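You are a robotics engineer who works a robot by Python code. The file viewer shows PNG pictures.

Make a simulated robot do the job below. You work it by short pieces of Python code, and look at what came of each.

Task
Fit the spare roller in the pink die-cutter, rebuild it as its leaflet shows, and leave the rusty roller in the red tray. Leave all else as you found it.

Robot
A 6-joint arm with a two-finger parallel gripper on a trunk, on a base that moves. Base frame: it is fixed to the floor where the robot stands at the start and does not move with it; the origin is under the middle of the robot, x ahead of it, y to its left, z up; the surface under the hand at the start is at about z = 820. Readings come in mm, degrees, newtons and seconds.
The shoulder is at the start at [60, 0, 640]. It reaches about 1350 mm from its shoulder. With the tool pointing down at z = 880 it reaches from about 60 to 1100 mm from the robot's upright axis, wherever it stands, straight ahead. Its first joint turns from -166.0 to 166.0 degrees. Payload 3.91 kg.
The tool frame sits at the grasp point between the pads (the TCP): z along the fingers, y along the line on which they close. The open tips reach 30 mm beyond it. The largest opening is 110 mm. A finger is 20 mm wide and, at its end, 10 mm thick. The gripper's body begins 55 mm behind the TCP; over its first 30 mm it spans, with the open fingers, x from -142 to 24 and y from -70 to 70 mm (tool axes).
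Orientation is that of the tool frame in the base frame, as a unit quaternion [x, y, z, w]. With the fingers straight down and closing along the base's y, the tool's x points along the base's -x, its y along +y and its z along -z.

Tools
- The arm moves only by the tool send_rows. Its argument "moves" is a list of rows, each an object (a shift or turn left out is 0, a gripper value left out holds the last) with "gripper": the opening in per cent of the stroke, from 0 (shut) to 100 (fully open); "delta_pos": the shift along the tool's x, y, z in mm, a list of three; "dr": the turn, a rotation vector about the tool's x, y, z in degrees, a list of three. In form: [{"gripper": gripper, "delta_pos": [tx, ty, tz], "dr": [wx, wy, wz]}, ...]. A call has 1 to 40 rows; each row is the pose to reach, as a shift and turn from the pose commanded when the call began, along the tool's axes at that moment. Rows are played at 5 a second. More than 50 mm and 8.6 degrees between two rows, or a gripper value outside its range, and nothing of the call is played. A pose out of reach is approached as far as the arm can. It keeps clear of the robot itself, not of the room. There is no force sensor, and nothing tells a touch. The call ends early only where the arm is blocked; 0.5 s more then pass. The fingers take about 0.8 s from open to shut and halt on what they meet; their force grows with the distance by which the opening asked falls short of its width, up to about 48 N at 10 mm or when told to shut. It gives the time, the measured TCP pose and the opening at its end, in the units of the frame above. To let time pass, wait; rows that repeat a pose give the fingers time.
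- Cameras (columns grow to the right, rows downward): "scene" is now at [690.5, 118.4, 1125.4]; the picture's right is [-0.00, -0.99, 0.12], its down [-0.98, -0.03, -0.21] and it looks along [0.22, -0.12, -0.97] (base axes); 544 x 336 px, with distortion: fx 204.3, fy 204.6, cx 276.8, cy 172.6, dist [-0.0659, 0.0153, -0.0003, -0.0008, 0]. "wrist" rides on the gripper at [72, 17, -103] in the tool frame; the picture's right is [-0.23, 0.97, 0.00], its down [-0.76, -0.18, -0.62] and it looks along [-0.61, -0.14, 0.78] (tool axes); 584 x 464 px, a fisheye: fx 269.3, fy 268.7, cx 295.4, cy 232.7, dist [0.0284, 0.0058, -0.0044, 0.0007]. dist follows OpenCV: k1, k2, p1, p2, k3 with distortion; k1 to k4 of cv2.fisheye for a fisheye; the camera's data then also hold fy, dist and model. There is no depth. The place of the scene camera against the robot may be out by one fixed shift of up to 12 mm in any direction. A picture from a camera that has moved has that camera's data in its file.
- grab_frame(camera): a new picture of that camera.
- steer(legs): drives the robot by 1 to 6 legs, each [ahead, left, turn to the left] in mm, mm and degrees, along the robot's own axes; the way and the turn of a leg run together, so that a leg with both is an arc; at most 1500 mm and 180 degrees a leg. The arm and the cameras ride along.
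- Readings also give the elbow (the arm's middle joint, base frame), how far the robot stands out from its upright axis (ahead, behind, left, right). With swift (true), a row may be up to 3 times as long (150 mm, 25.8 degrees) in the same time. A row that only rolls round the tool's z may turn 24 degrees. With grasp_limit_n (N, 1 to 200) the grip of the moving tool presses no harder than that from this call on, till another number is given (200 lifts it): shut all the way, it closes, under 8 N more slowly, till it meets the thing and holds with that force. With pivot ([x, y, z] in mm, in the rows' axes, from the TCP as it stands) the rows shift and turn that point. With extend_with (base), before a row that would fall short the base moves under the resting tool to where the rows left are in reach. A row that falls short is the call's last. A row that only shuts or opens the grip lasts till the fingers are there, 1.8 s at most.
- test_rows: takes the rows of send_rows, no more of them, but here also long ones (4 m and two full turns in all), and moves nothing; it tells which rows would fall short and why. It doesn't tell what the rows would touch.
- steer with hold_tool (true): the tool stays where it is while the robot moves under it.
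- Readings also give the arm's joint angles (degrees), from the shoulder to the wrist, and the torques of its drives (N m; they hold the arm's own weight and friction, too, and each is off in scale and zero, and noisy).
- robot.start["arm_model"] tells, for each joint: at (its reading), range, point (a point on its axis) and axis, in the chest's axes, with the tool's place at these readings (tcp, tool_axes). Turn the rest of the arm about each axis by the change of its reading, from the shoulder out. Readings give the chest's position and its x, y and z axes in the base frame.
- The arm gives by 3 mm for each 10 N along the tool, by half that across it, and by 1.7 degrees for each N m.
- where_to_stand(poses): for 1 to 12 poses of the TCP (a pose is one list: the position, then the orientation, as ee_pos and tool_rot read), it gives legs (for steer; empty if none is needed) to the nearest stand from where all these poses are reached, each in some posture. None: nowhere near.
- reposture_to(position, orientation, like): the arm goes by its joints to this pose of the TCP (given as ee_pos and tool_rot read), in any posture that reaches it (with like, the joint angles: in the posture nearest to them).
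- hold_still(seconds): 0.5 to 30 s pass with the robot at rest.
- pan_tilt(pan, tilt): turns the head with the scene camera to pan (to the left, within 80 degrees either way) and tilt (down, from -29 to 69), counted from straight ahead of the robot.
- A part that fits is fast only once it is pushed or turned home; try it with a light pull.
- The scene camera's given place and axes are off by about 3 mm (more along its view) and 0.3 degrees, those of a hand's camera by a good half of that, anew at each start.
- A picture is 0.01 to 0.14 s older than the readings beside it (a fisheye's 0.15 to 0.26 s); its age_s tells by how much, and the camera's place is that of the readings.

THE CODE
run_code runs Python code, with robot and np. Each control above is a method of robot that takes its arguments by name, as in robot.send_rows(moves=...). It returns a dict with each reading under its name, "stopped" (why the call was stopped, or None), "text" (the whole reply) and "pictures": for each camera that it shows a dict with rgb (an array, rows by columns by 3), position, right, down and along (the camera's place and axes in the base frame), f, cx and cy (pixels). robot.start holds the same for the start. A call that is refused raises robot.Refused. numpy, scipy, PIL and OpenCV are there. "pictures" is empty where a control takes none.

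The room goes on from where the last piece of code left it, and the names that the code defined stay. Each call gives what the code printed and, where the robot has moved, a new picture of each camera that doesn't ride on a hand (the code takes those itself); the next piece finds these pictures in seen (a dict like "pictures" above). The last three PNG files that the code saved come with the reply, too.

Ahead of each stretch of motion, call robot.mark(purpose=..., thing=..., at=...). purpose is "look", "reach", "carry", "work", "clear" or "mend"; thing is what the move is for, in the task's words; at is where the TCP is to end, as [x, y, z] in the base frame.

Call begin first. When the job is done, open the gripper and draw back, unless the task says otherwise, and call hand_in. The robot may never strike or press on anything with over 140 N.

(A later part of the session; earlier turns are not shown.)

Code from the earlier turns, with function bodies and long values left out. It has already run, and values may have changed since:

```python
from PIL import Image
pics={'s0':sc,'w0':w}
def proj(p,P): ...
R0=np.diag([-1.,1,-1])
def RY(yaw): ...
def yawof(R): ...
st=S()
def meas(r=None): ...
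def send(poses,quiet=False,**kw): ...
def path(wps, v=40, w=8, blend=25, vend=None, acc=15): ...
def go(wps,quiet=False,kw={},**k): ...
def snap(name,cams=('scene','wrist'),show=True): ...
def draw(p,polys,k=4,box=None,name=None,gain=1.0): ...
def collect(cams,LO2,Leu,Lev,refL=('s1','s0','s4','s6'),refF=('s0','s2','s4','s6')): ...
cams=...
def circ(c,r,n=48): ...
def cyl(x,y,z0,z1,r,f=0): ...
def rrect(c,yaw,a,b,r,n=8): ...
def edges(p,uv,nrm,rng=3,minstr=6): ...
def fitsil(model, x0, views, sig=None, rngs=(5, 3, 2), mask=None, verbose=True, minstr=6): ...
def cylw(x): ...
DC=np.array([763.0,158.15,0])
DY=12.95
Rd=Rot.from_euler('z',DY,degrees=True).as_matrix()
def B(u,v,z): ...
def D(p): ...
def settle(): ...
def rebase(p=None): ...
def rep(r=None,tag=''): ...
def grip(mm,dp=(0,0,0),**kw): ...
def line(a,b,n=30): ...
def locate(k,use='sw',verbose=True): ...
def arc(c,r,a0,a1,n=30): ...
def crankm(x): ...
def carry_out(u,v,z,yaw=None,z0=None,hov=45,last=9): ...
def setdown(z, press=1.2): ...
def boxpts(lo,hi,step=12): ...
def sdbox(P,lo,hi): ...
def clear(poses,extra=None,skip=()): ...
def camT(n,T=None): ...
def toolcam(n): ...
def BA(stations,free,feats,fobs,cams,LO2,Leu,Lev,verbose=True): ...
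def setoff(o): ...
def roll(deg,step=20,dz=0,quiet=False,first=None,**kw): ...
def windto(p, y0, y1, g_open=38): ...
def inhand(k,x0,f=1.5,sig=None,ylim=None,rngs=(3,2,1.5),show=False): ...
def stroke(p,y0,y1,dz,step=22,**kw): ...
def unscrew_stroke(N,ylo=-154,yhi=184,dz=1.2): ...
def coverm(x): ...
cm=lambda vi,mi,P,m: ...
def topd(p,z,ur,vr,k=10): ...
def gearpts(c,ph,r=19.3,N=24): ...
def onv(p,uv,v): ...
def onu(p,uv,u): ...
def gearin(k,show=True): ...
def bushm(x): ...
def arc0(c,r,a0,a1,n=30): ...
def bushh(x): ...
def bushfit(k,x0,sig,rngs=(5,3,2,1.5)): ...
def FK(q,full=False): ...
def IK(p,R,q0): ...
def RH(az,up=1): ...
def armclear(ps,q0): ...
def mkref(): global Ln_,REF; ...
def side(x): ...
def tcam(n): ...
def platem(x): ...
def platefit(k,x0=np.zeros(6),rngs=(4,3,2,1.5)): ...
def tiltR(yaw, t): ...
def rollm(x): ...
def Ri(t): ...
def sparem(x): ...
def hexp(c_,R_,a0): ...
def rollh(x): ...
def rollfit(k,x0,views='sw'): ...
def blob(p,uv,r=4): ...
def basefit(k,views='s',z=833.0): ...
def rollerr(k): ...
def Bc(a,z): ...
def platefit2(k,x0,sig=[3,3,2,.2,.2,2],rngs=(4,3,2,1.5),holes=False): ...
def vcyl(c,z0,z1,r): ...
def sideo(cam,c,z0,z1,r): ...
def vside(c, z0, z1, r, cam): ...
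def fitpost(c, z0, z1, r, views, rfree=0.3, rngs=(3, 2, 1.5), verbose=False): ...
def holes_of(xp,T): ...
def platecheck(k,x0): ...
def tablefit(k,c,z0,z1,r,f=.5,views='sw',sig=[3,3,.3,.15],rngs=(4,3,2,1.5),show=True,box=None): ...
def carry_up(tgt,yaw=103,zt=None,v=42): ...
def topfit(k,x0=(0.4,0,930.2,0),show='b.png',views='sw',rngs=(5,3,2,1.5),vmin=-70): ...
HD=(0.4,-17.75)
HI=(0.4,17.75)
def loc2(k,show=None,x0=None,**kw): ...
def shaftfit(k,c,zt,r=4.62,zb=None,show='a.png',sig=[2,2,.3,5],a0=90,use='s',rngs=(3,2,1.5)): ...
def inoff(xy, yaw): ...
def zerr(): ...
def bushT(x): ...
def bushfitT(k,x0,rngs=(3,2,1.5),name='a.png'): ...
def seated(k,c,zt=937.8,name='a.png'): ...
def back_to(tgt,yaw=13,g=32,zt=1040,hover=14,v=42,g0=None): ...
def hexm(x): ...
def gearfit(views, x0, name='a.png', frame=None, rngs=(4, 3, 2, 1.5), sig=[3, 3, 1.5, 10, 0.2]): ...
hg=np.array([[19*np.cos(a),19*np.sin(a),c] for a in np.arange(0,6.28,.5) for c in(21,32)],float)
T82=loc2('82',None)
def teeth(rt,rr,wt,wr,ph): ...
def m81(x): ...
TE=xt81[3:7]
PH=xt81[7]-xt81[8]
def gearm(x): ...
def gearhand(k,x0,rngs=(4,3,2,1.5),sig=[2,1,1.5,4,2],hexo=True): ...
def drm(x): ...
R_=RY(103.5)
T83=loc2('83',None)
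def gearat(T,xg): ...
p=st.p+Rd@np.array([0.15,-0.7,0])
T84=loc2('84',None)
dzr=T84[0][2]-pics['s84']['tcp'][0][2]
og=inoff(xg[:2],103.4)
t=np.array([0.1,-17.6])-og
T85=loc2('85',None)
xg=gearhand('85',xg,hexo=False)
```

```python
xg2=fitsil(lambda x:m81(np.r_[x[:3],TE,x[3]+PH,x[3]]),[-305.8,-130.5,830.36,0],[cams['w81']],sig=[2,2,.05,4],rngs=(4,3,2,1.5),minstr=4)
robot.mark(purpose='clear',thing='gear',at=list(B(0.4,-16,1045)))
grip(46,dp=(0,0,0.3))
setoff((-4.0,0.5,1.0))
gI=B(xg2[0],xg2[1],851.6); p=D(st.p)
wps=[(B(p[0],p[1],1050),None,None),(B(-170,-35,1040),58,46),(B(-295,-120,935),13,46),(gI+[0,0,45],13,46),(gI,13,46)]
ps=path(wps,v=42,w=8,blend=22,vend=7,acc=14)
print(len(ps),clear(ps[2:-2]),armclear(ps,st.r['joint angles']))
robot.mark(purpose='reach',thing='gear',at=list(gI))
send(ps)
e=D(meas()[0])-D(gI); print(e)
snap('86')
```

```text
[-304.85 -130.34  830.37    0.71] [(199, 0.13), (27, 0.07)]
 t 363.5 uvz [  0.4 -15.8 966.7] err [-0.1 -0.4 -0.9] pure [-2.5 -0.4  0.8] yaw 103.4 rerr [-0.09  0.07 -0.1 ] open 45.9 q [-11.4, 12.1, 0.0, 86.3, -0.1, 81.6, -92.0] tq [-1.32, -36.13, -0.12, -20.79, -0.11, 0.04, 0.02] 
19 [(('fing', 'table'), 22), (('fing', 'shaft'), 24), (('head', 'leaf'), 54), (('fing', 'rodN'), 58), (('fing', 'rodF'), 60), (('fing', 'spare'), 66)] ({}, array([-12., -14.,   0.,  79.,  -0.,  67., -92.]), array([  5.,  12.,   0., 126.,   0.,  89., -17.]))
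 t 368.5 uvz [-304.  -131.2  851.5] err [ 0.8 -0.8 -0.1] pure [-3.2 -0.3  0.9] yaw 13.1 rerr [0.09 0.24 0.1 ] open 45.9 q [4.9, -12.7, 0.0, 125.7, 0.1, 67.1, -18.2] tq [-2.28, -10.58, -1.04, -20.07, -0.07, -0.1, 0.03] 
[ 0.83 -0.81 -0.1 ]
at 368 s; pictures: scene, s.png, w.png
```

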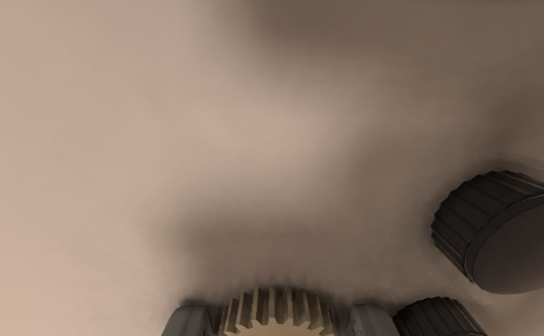

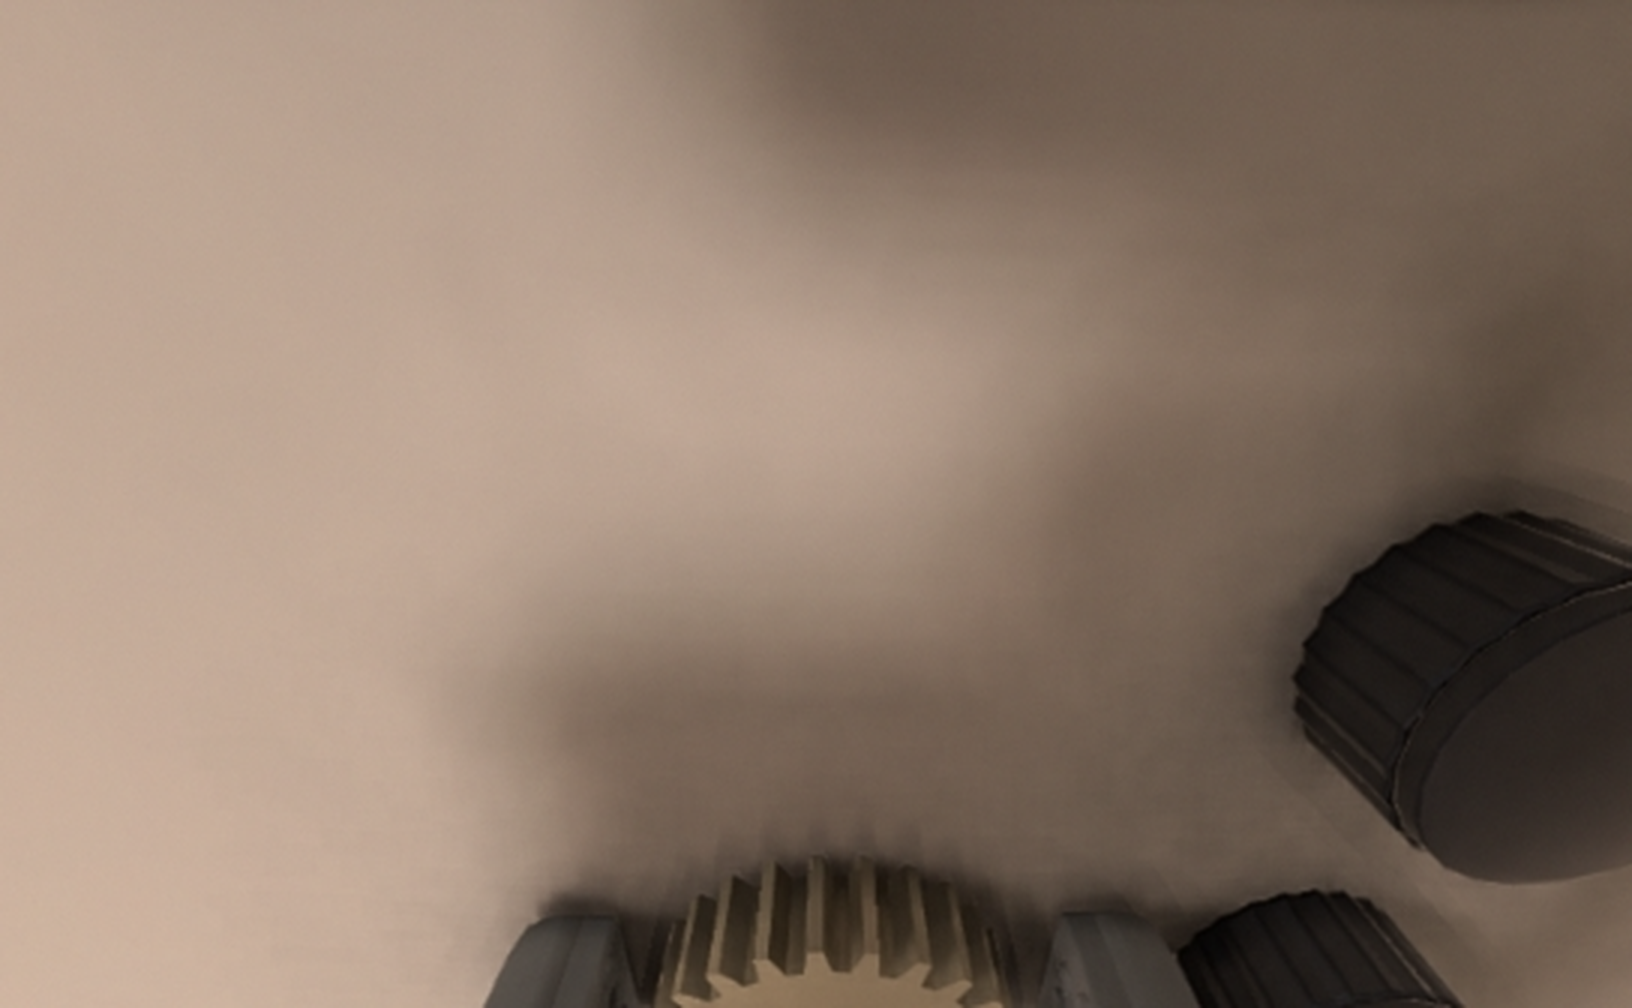

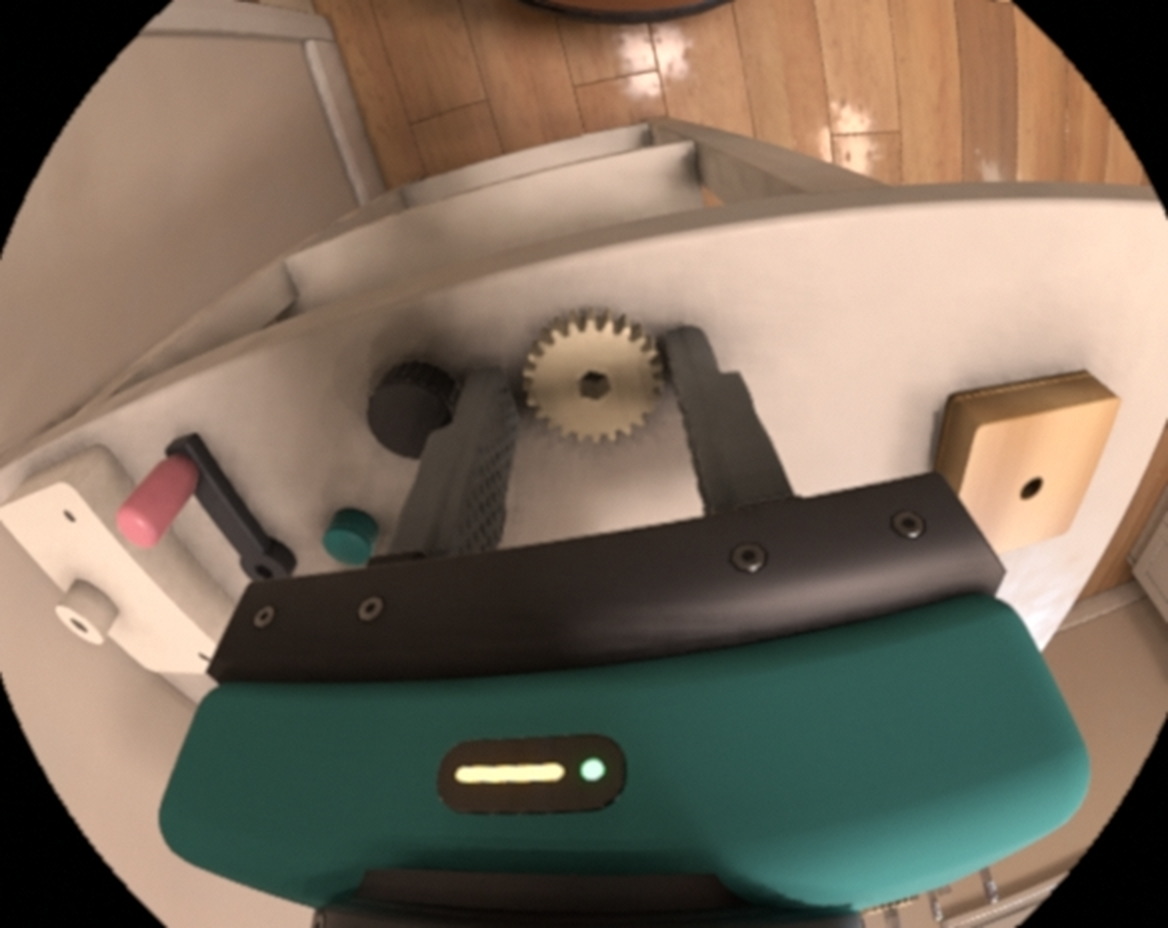

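```python
XI=fitsil(hexm,[0.4,18.2,948.3,90,4.62],[cams['s'+k] for k in['82','83','84','85']],sig=[2,2,.5,5,.05],rngs=(2.5,2,1.5),minstr=3)
ims=[]
for k in ['82','83','84','85']:
    v=cams['s'+k]; uv=proj(v,B(*XI[:3])); ims.append(draw(v,[hexm(XI)[0][0]],8,(int(uv[0]-25),int(uv[1]-25),int(uv[0]+25),int(uv[1]+25)),gain=1.3))
Image.fromarray(np.hstack(ims)).save('c.png')
send([(st.p,st.R,0)],grasp_limit_n=42)
setoff((-2.2,0.3,1.5))
p=D(st.p)
wps=[(B(p[0],p[1]+3,p[2]+55),None,None),(B(-270,-85,965),22,None),(B(-170,5,1015),58,None),(B(-45,30,1022),98,None),(B(0.4,20,1012),102.5,None),(B(0.5,19,985),102.5,None)]
ps=path(wps,v=42,w=8,blend=20,vend=8,acc=12)
print(len(ps),clear(ps[2:-2],extra=hg),armclear(ps,st.r['joint angles']))
robot.mark(purpose='carry',thing='gear',at=list(B(0.4,19,969)))
send(ps); settle(); rep(); snap('87',show=False); T87=loc2('87','b.png')
xg=gearhand('87',[-1,0.15,-21,0.5,0])
print('gear bottom centre',gearat(T87,xg),'angle',yawof(T87[1])-DY+xg[3])
```

```text
[  0.23  18.74 949.43  90.45   4.64] [(29, 0.09), (27, 0.15), (27, 0.22), (58, 0.1)]
 t 369.4 uvz [-303.6 -131.   851.4] err [ 1.3 -0.6 -0.2] pure [-2.7 -0.1  0.8] yaw 12.9 rerr [ 0.11  0.01 -0.14] open 33.9 q [4.9, -12.7, 0.0, 125.7, 0.2, 67.0, -17.9] tq [-2.18, -10.82, -0.05, -20.05, -0.14, -0.34, 0.01] 
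18 [(('held', 'shaft'), 14), (('held', 'rodN'), 21), (('fing', 'shaft'), 23), (('fing', 'rodN'), 26), (('held', 'spare'), 26), (('fing', 'spare'), 28)] ({}, array([-15., -14.,   0.,  82.,  -0.,  68., -88.]), array([  5.,  12.,   0., 125.,   0.,  86., -18.]))
 t 373.9 uvz [ -0.7  20.2 983.6] err [-1.2  1.2 -1.4] pure [-3.4  1.5  0.1] yaw 102.6 rerr [-0.07 -0.09  0.09] open 33.9 q [-14.3, 11.8, 0.0, 84.8, -0.1, 83.1, -88.3] tq [-0.09, -35.03, 0.35, -20.96, 0.01, 0.01, -0.03] 
 t 374.4 uvz [ -0.6  19.9 983.3] err [-1.1  0.9 -1.7] pure [-3.3  1.2 -0.2] yaw 102.6 rerr [-0.16 -0.02  0.09] open 33.9 q [-14.3, 11.9, 0.0, 84.8, -0.1, 83.0, -88.3] tq [-1.75, -35.66, -0.28, -21.25, 0.01, 0.02, 0.1] 
[ -0.25   0.96 928.75  -0.15] [(306, 0.17), (314, 0.28)]
loc2 87 [  0.09  18.92 984.75]
[ -2.46   0.2  -20.89   0.68   0.06] [(89, 0.14), 0, 0, (85, 0.21), (19, 0.23), (19, 0.34)]
gear bottom centre [ -0.13  16.37 953.76] angle 90.3221740494622
at 374 s; pictures: scene, c.png, b.png, a.png
```

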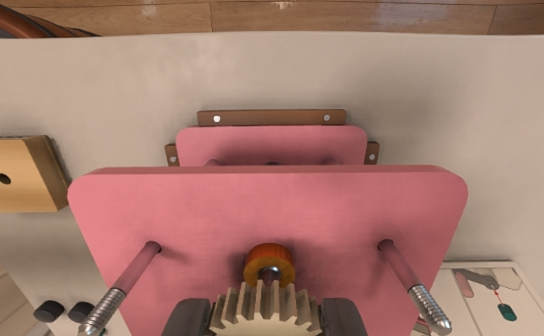

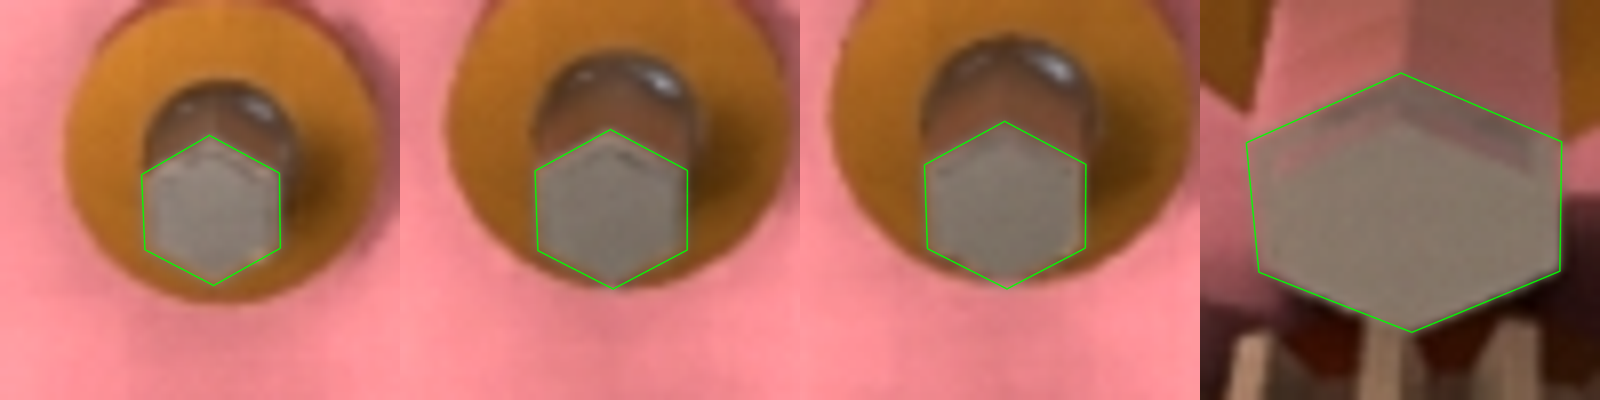

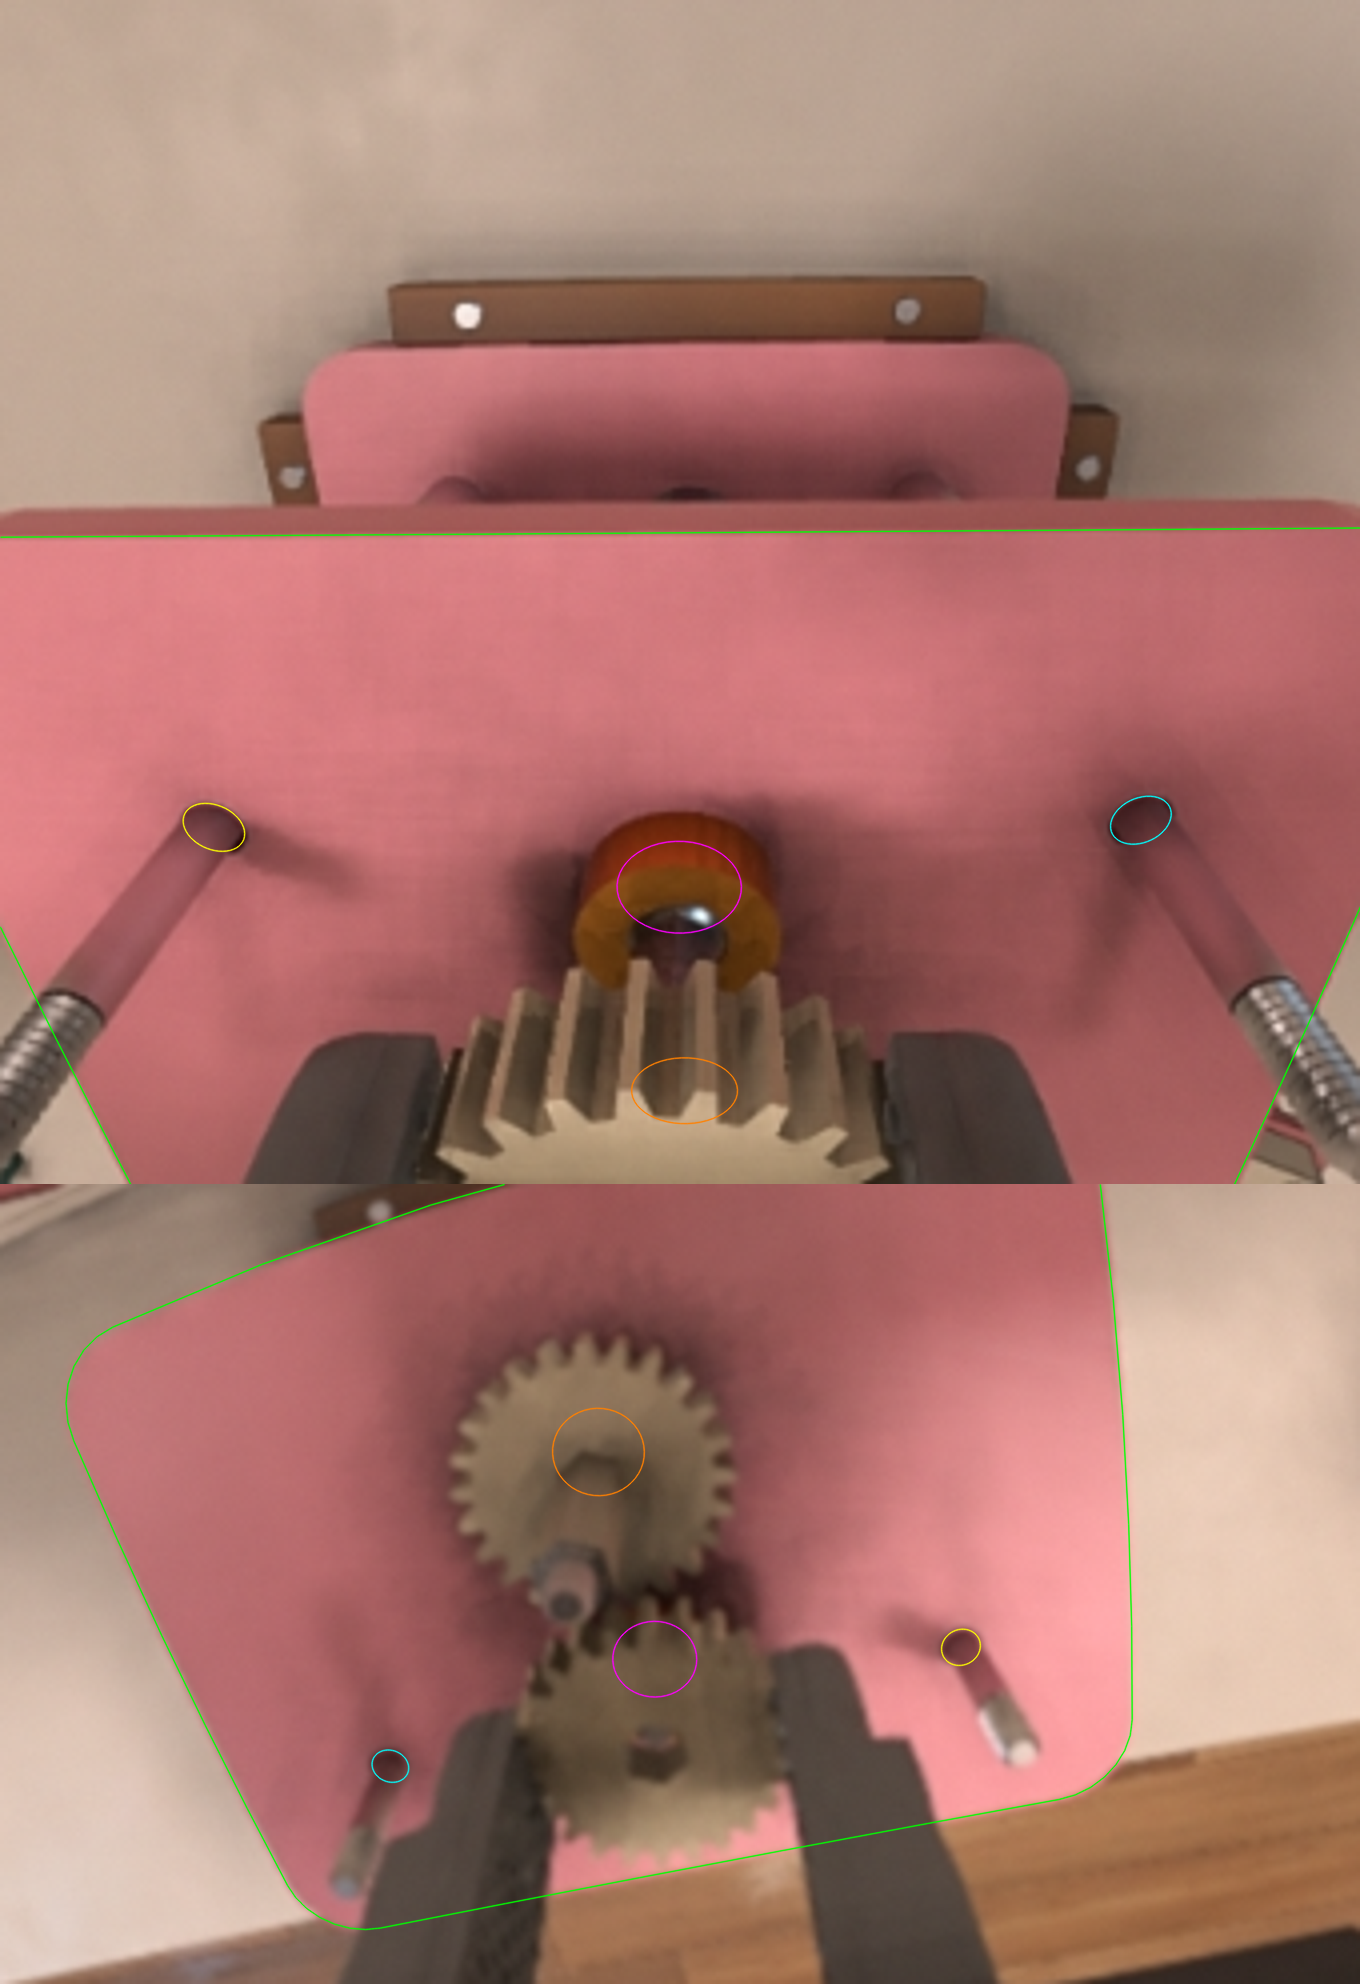

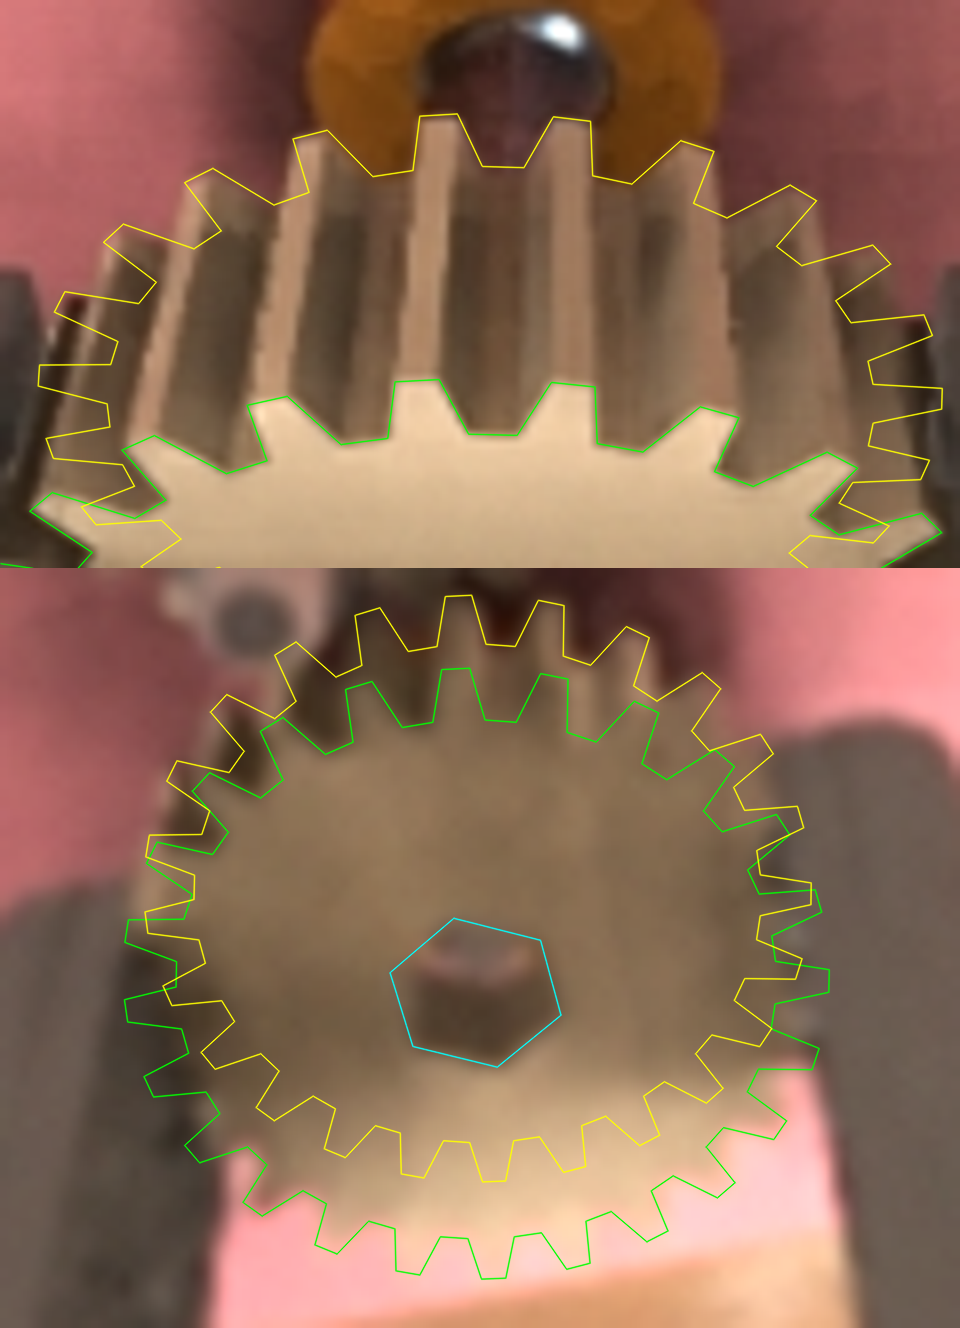

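```python
def bushloc(k,c,full=True):
    v=cams['s'+k]; a0,a1=(0,360) if full else (0,180)
    mdl=lambda x:[(arc(B(x[0],x[1],937.8),10.29,a0+(0 if full else -10),a1+(0 if full else 10),40),'curve'),(arc(B(x[0],x[1],930.2),10.29,40,140),'curve')]
    return fitsil(mdl,c,[v],sig=[2,2],rngs=(3,2,1.5),minstr=3,mask=lambda vi,mi,P,m:((P-DC)@Rd)[:,1]>c[1]-2)
for k in['82','83','84','85','87']: bushloc(k,[0.3,18.4])
```

```text
[ 0.41 18.71] [(29, 0.14), (17, 0.14)]
[ 0.32 18.8 ] [(34, 0.18), (18, 0.22)]
[ 0.31 18.81] [(39, 0.18), (19, 0.24)]
[ 0.29 18.75] [(66, 0.17), (32, 0.08)]
[ 0.49 18.46] [(40, 0.32), (21, 0.12)]
at 374 s; pictures: none, as the robot has not moved
```

```python
robot.mark(purpose='work',thing='gear',at=list(B(0.6,21,969)))
rebase(T87[0])
p=st.p+Rd@np.array([0.5,2.05,0])
send([(p+[0,0,-z],st.R,0) for z in(1,2.3)])
settle(); rep(); snap('88',show=False); T88=loc2('88',None); b=bushloc('88',[0.4,18.5])
print('gear bottom centre',gearat(T88,xg),'hex',b+[-0.09,-0.04])
```

```text
t 375.2 uvz [  1.2  21.5 983.1] err [0.7 0.5 0.7] pure [-1.9  0.8  1.9] yaw 102.6 rerr [-0.07 -0.09  0.09] open 33.9 q [-14.5, 11.9, 0.0, 84.9, -0.2, 82.9, -88.1] tq [-1.64, -35.44, 0.06, -20.83, 0.08, -0.09, 0.04] 
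 t 375.7 uvz [  1.2  21.4 983.1] err [0.6 0.4 0.7] pure [-2.   0.7  1.9] yaw 102.6 rerr [-0.16 -0.02  0.09] open 33.9 q [-14.5, 11.9, 0.0, 84.9, -0.1, 82.9, -88.1] tq [-1.27, -35.61, -0.97, -21.54, 0.08, -0.03, 0.01] 
[  1.01   0.25 930.35  -0.14] [(297, 0.17), (321, 0.32)]
loc2 88 [  0.62  21.16 982.95]
[ 0.54 18.5 ] [(38, 0.23), (21, 0.13)]
gear bottom centre [  0.4   18.61 951.97] hex [ 0.45006873 18.46205576]
at 376 s; pictures: scene
```

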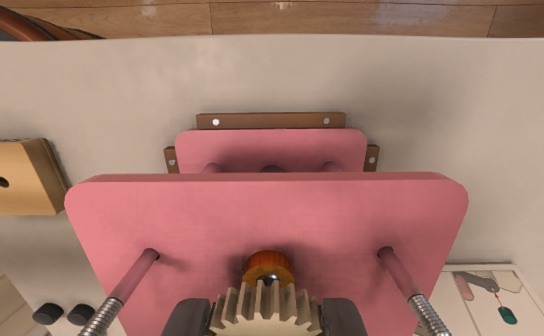

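```python
rebase(T88[0]); dzr=T88[0][2]-pics['s88']['tcp'][0][2]
p=st.p+Rd@np.array([0.05,-0.1,0])
send([(p+[0,0,-z],st.R,0) for z in(1.5,3,4.5,6.5)])
print(zerr()+dzr)
if zerr()+dzr<2.2 and st.r['joint torques'][3]<-19.5:
    p=st.p.copy(); send([(p+[0,0,-z],st.R,0) for z in(2.5,5,7,8.3)])
settle(); rep(); snap('89',show=False); T89=loc2('89','b.png')
xg=gearhand('89',xg,hexo=False)
print('gear bottom centre',gearat(T89,xg),'angle',yawof(T89[1])-DY+xg[3])
```

```text
t 376.7 uvz [  0.5  20.6 976.2] err [-0.1 -0.4 -0.3] pure [-2.7  0.   1.5] yaw 102.6 rerr [-0.16 -0.02  0.09] open 33.9 q [-14.3, 11.9, 0.0, 85.6, -0.1, 82.3, -88.2] tq [-1.94, -35.91, -0.31, -21.15, 0.05, 0.01, -0.04] 
-0.39999999999997726
 t 377.7 uvz [  0.9  20.  969.2] err [ 0.2 -1.1  1. ] pure [-2.4 -0.7  2.8] yaw 102.6 rerr [-0.16 -0.02  0.09] open 33.9 q [-14.3, 12.1, 0.0, 86.2, -0.1, 81.5, -88.3] tq [-0.72, -33.99, -0.13, -19.03, -0.21, -0.19, -0.04] 
 t 378.2 uvz [  0.9  20.  969.2] err [ 0.2 -1.   1. ] pure [-2.3 -0.6  2.8] yaw 102.6 rerr [-0.16 -0.02  0.09] open 33.9 q [-14.3, 12.1, 0.0, 86.2, -0.1, 81.5, -88.3] tq [-0.71, -32.72, -0.2, -19.18, -0.18, 0.01, -0.01] 
[  0.07   0.44 929.85  -0.16] [(316, 0.17), (334, 0.38)]
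loc2 89 [  1.25  19.62 969.55]
[ -2.55   0.22 -20.89   0.61   0.21] [(90, 0.11), 0, (15, 0.16), (75, 0.2), 0, (3, 0.88)]
gear bottom centre [  1.01  16.98 938.57] angle 90.24955825629604
at 378 s; pictures: scene, b.png, a.png
```

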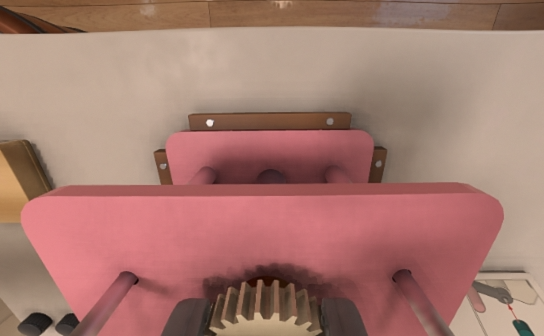

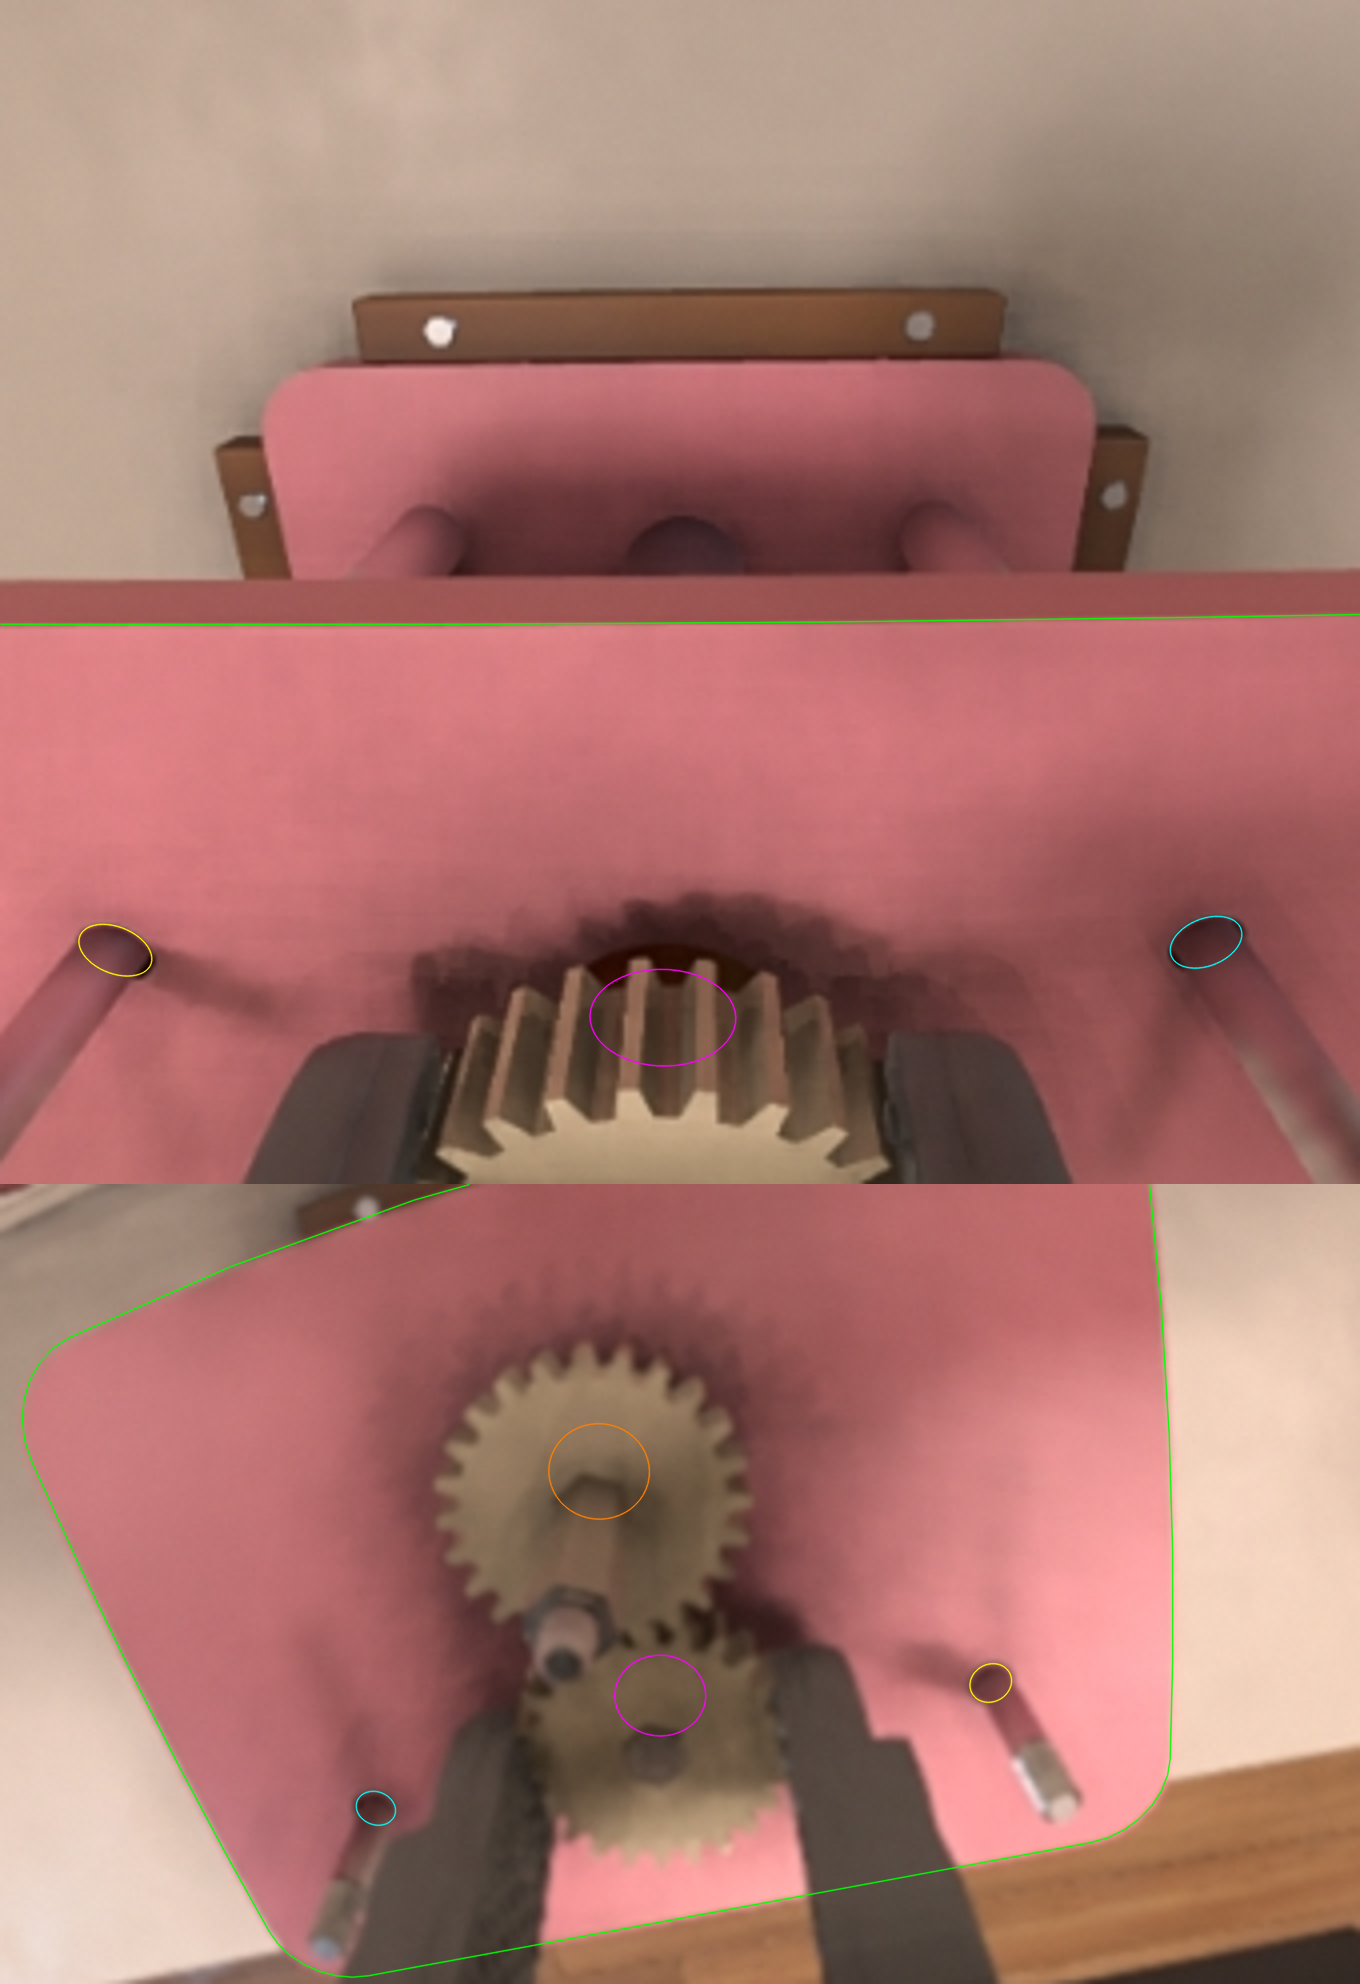

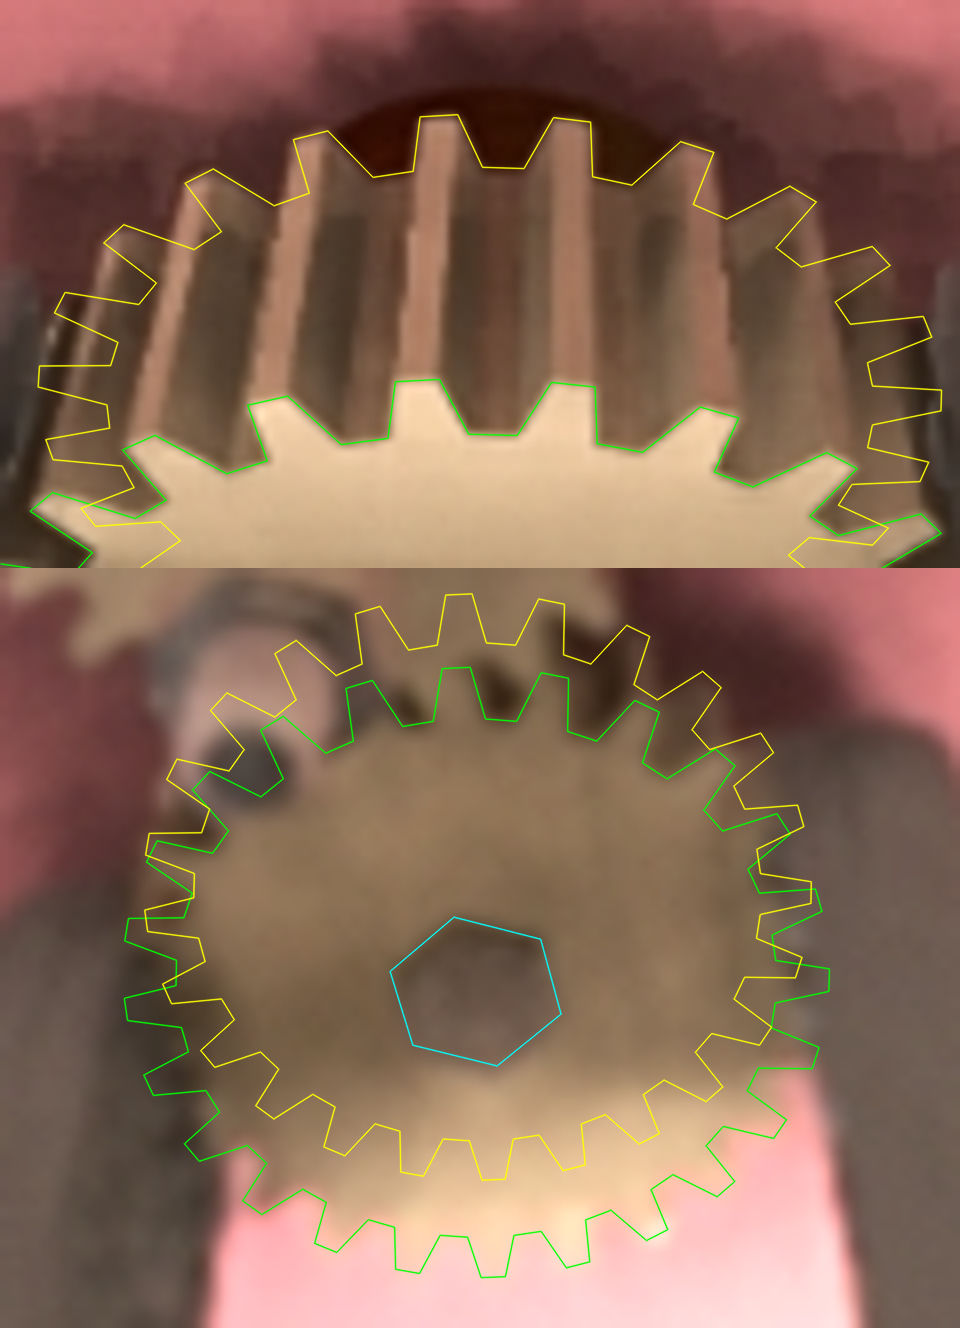

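```python
robot.mark(purpose='clear',thing='gear',at=list(B(0.4,21,1025)))
grip(46,dp=(0,0,1.2))
p=D(st.p)
go([(B(p[0],p[1]+1,1024),None,None)],v=35,acc=14)
snap('90')
setoff((-3.5,0,1.0))
cv=B(-265.1,-380.3,857.9)
wps=[(B(-170,-10,1025),58,70),(B(-268,-100,1010),13,100),(B(-268,-370,960),13,110),(cv+[0,0,70],13,110),(cv+[0,0,28],13,110)]
ps=path(wps,v=44,w=8,blend=30,vend=10,acc=14)
print(len(ps),clear(ps[:-1]),armclear(ps,st.r['joint angles']))
```

```text
t 378.9 uvz [ -0.   19.9 967.9] err [-0.7 -1.2 -1.5] pure [-3.3 -0.8  0.3] yaw 102.6 rerr [-0.16 -0.02  0.09] open 46.0 q [-14.4, 12.1, 0.0, 86.3, -0.1, 81.4, -88.2] tq [-2.12, -36.09, -0.22, -21.11, -0.03, -0.04, 0.11] 
 t 380.1 uvz [   1.8   22.9 1024.3] err [1.1 0.9 0.3] pure [-1.5  1.3  2.1] yaw 102.6 rerr [-0.16 -0.02  0.09] open 46.0 q [-14.5, 12.1, 0.0, 80.6, -0.1, 87.2, -88.1] tq [-2.11, -35.48, -0.23, -21.3, -0.03, -0.03, 0.0] 
22 [(('fing', 'cover'), 7), (('fing', 'shaft'), 14), (('fing', 'crank'), 20), (('head', 'leaf'), 24), (('fing', 'rodN'), 29), (('fing', 'wall'), 35)] ({'wall': 53}, array([-14., -12.,   0.,  82.,  -0.,  70., -86.]), array([ 27.,  11.,   0., 109.,   0.,  87., -15.]))
at 380 s; pictures: scene, s.png, w.png
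```

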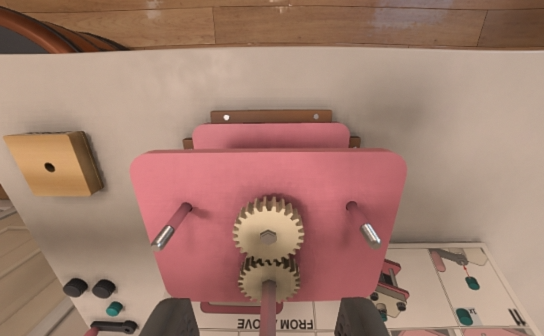

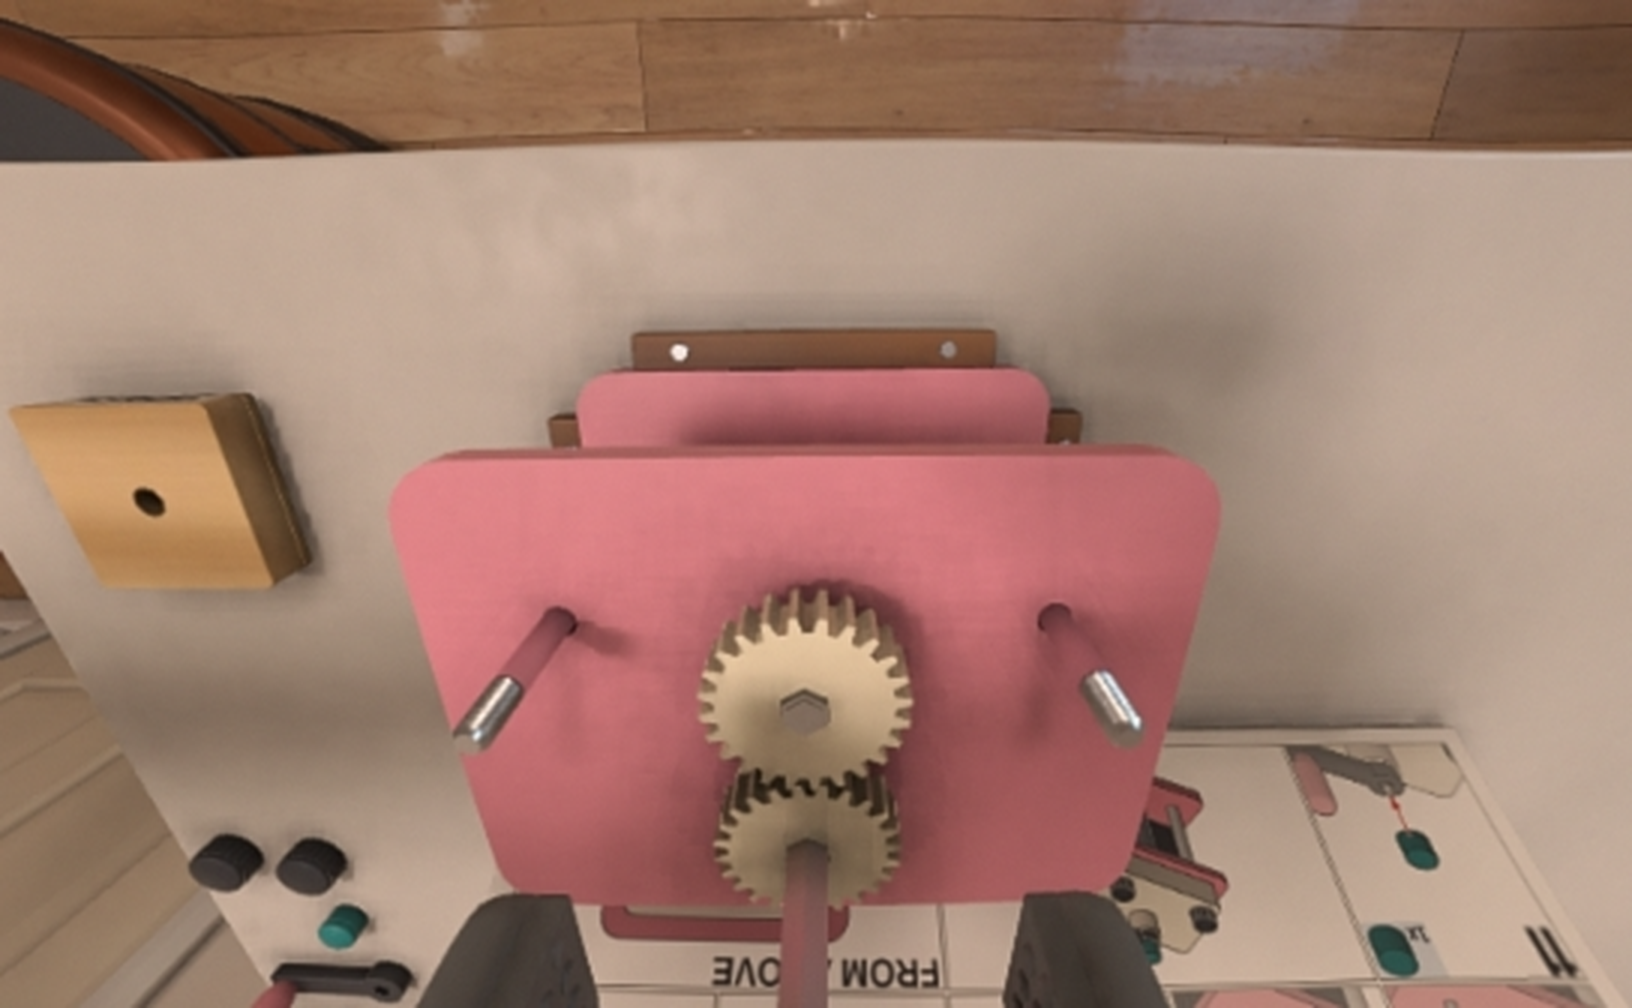

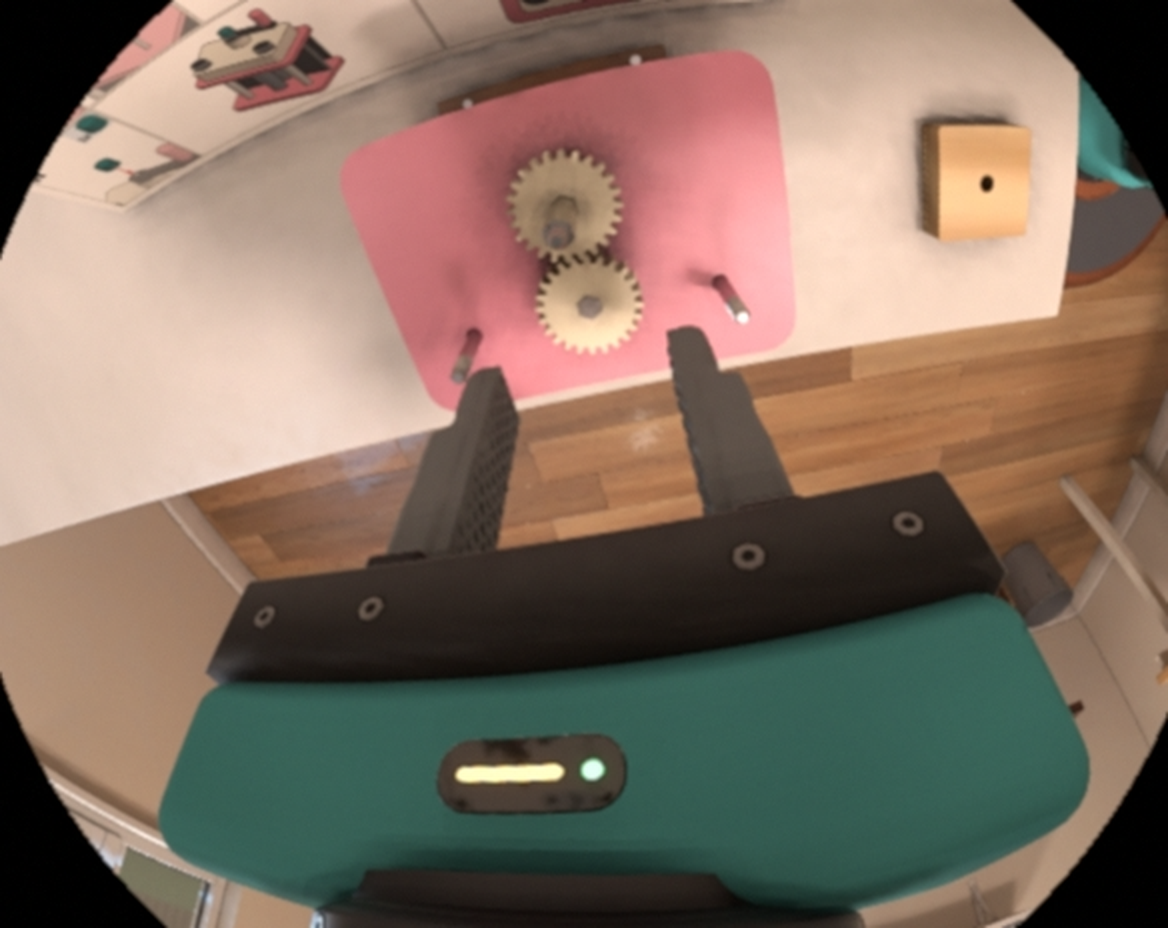

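```python
snap('90',show=False); T90=loc2('90',None)
def gm(x): return [(B(x[0],x[1],x[2])+teeth(*TE,x[3]+PH)@Rd.T,'curve')]
def gearsfit(k,name):
    vs=[cams.get('s'+k) or camT('s'+k),cams.get('w'+k) or camT('w'+k)]; out=[]
    for c,sg in((HI,1),(HD,-1)):
        out.append(fitsil(gm,[c[0],c[1],948.5,90.4],vs,sig=[2,2,2,3],rngs=(3,2,1.5),minstr=4,mask=lambda vi,mi,P,m:(np.abs(((P-DC)@Rd)[:,1])>5)&(m[:,1]<(297 if vi==0 else 235))))
    ims=[]
    for v,kk in zip(vs,(7,7)):
        uv=proj(v,B(0.4,0,948.5)); y0=int(min(uv[1]-62,v['rgb'].shape[0]-124)); ims.append(draw(v,[gm(x)[0][0] for x in out],kk,(int(uv[0]-50),y0,int(uv[0]+50),y0+124)))
    Image.fromarray(np.hstack(ims)).save(name)
gearsfit('90','a.png')
for k in pics:
    if k[0]=='s' and k[1:].isdigit() and 28<=int(k[1:])<=40: print(k,D(pics[k]['tcp'][0]).round(0),round(yawof(pics[k]['tcp'][1])),pics[k]['open'])
```

```text
[  0.79   0.38 931.68  -0.15] [(263, 0.15), (260, 0.19)]
loc2 90 [   1.4    22.55 1022.82]
[  0.42  18.68 948.35  90.78] [(147, 0.09), (111, 0.12)]
[  0.05 -18.01 948.37  90.62] [(75, 0.09), (120, 0.22)]
s28 [-50.  25. 995.] -176 25.5
s29 [   1.   -0. 1010.] 13 107.6
s30 [  1.   1. 967.] 13 93.6
s31 [   2.   -1. 1050.] 13 93.6
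s32 [-265. -380.  858.] 13 93.6
s33 [ -11.    6. 1042.] 13 50.3
s34 [  0.  17. 986.] 103 49.3
s35 [  1.  18. 969.] 103 34.3
s36 [   0.   16. 1014.] 103 34.3
s37 [  1. -18. 991.] 103 47.9
s38 [  -0.  -18. 1042.] 103 34.2
s39 [  1.  18. 986.] 103 32.9
s40 [  1.  18. 960.] 103 20.2
at 380 s; pictures: a.png
```

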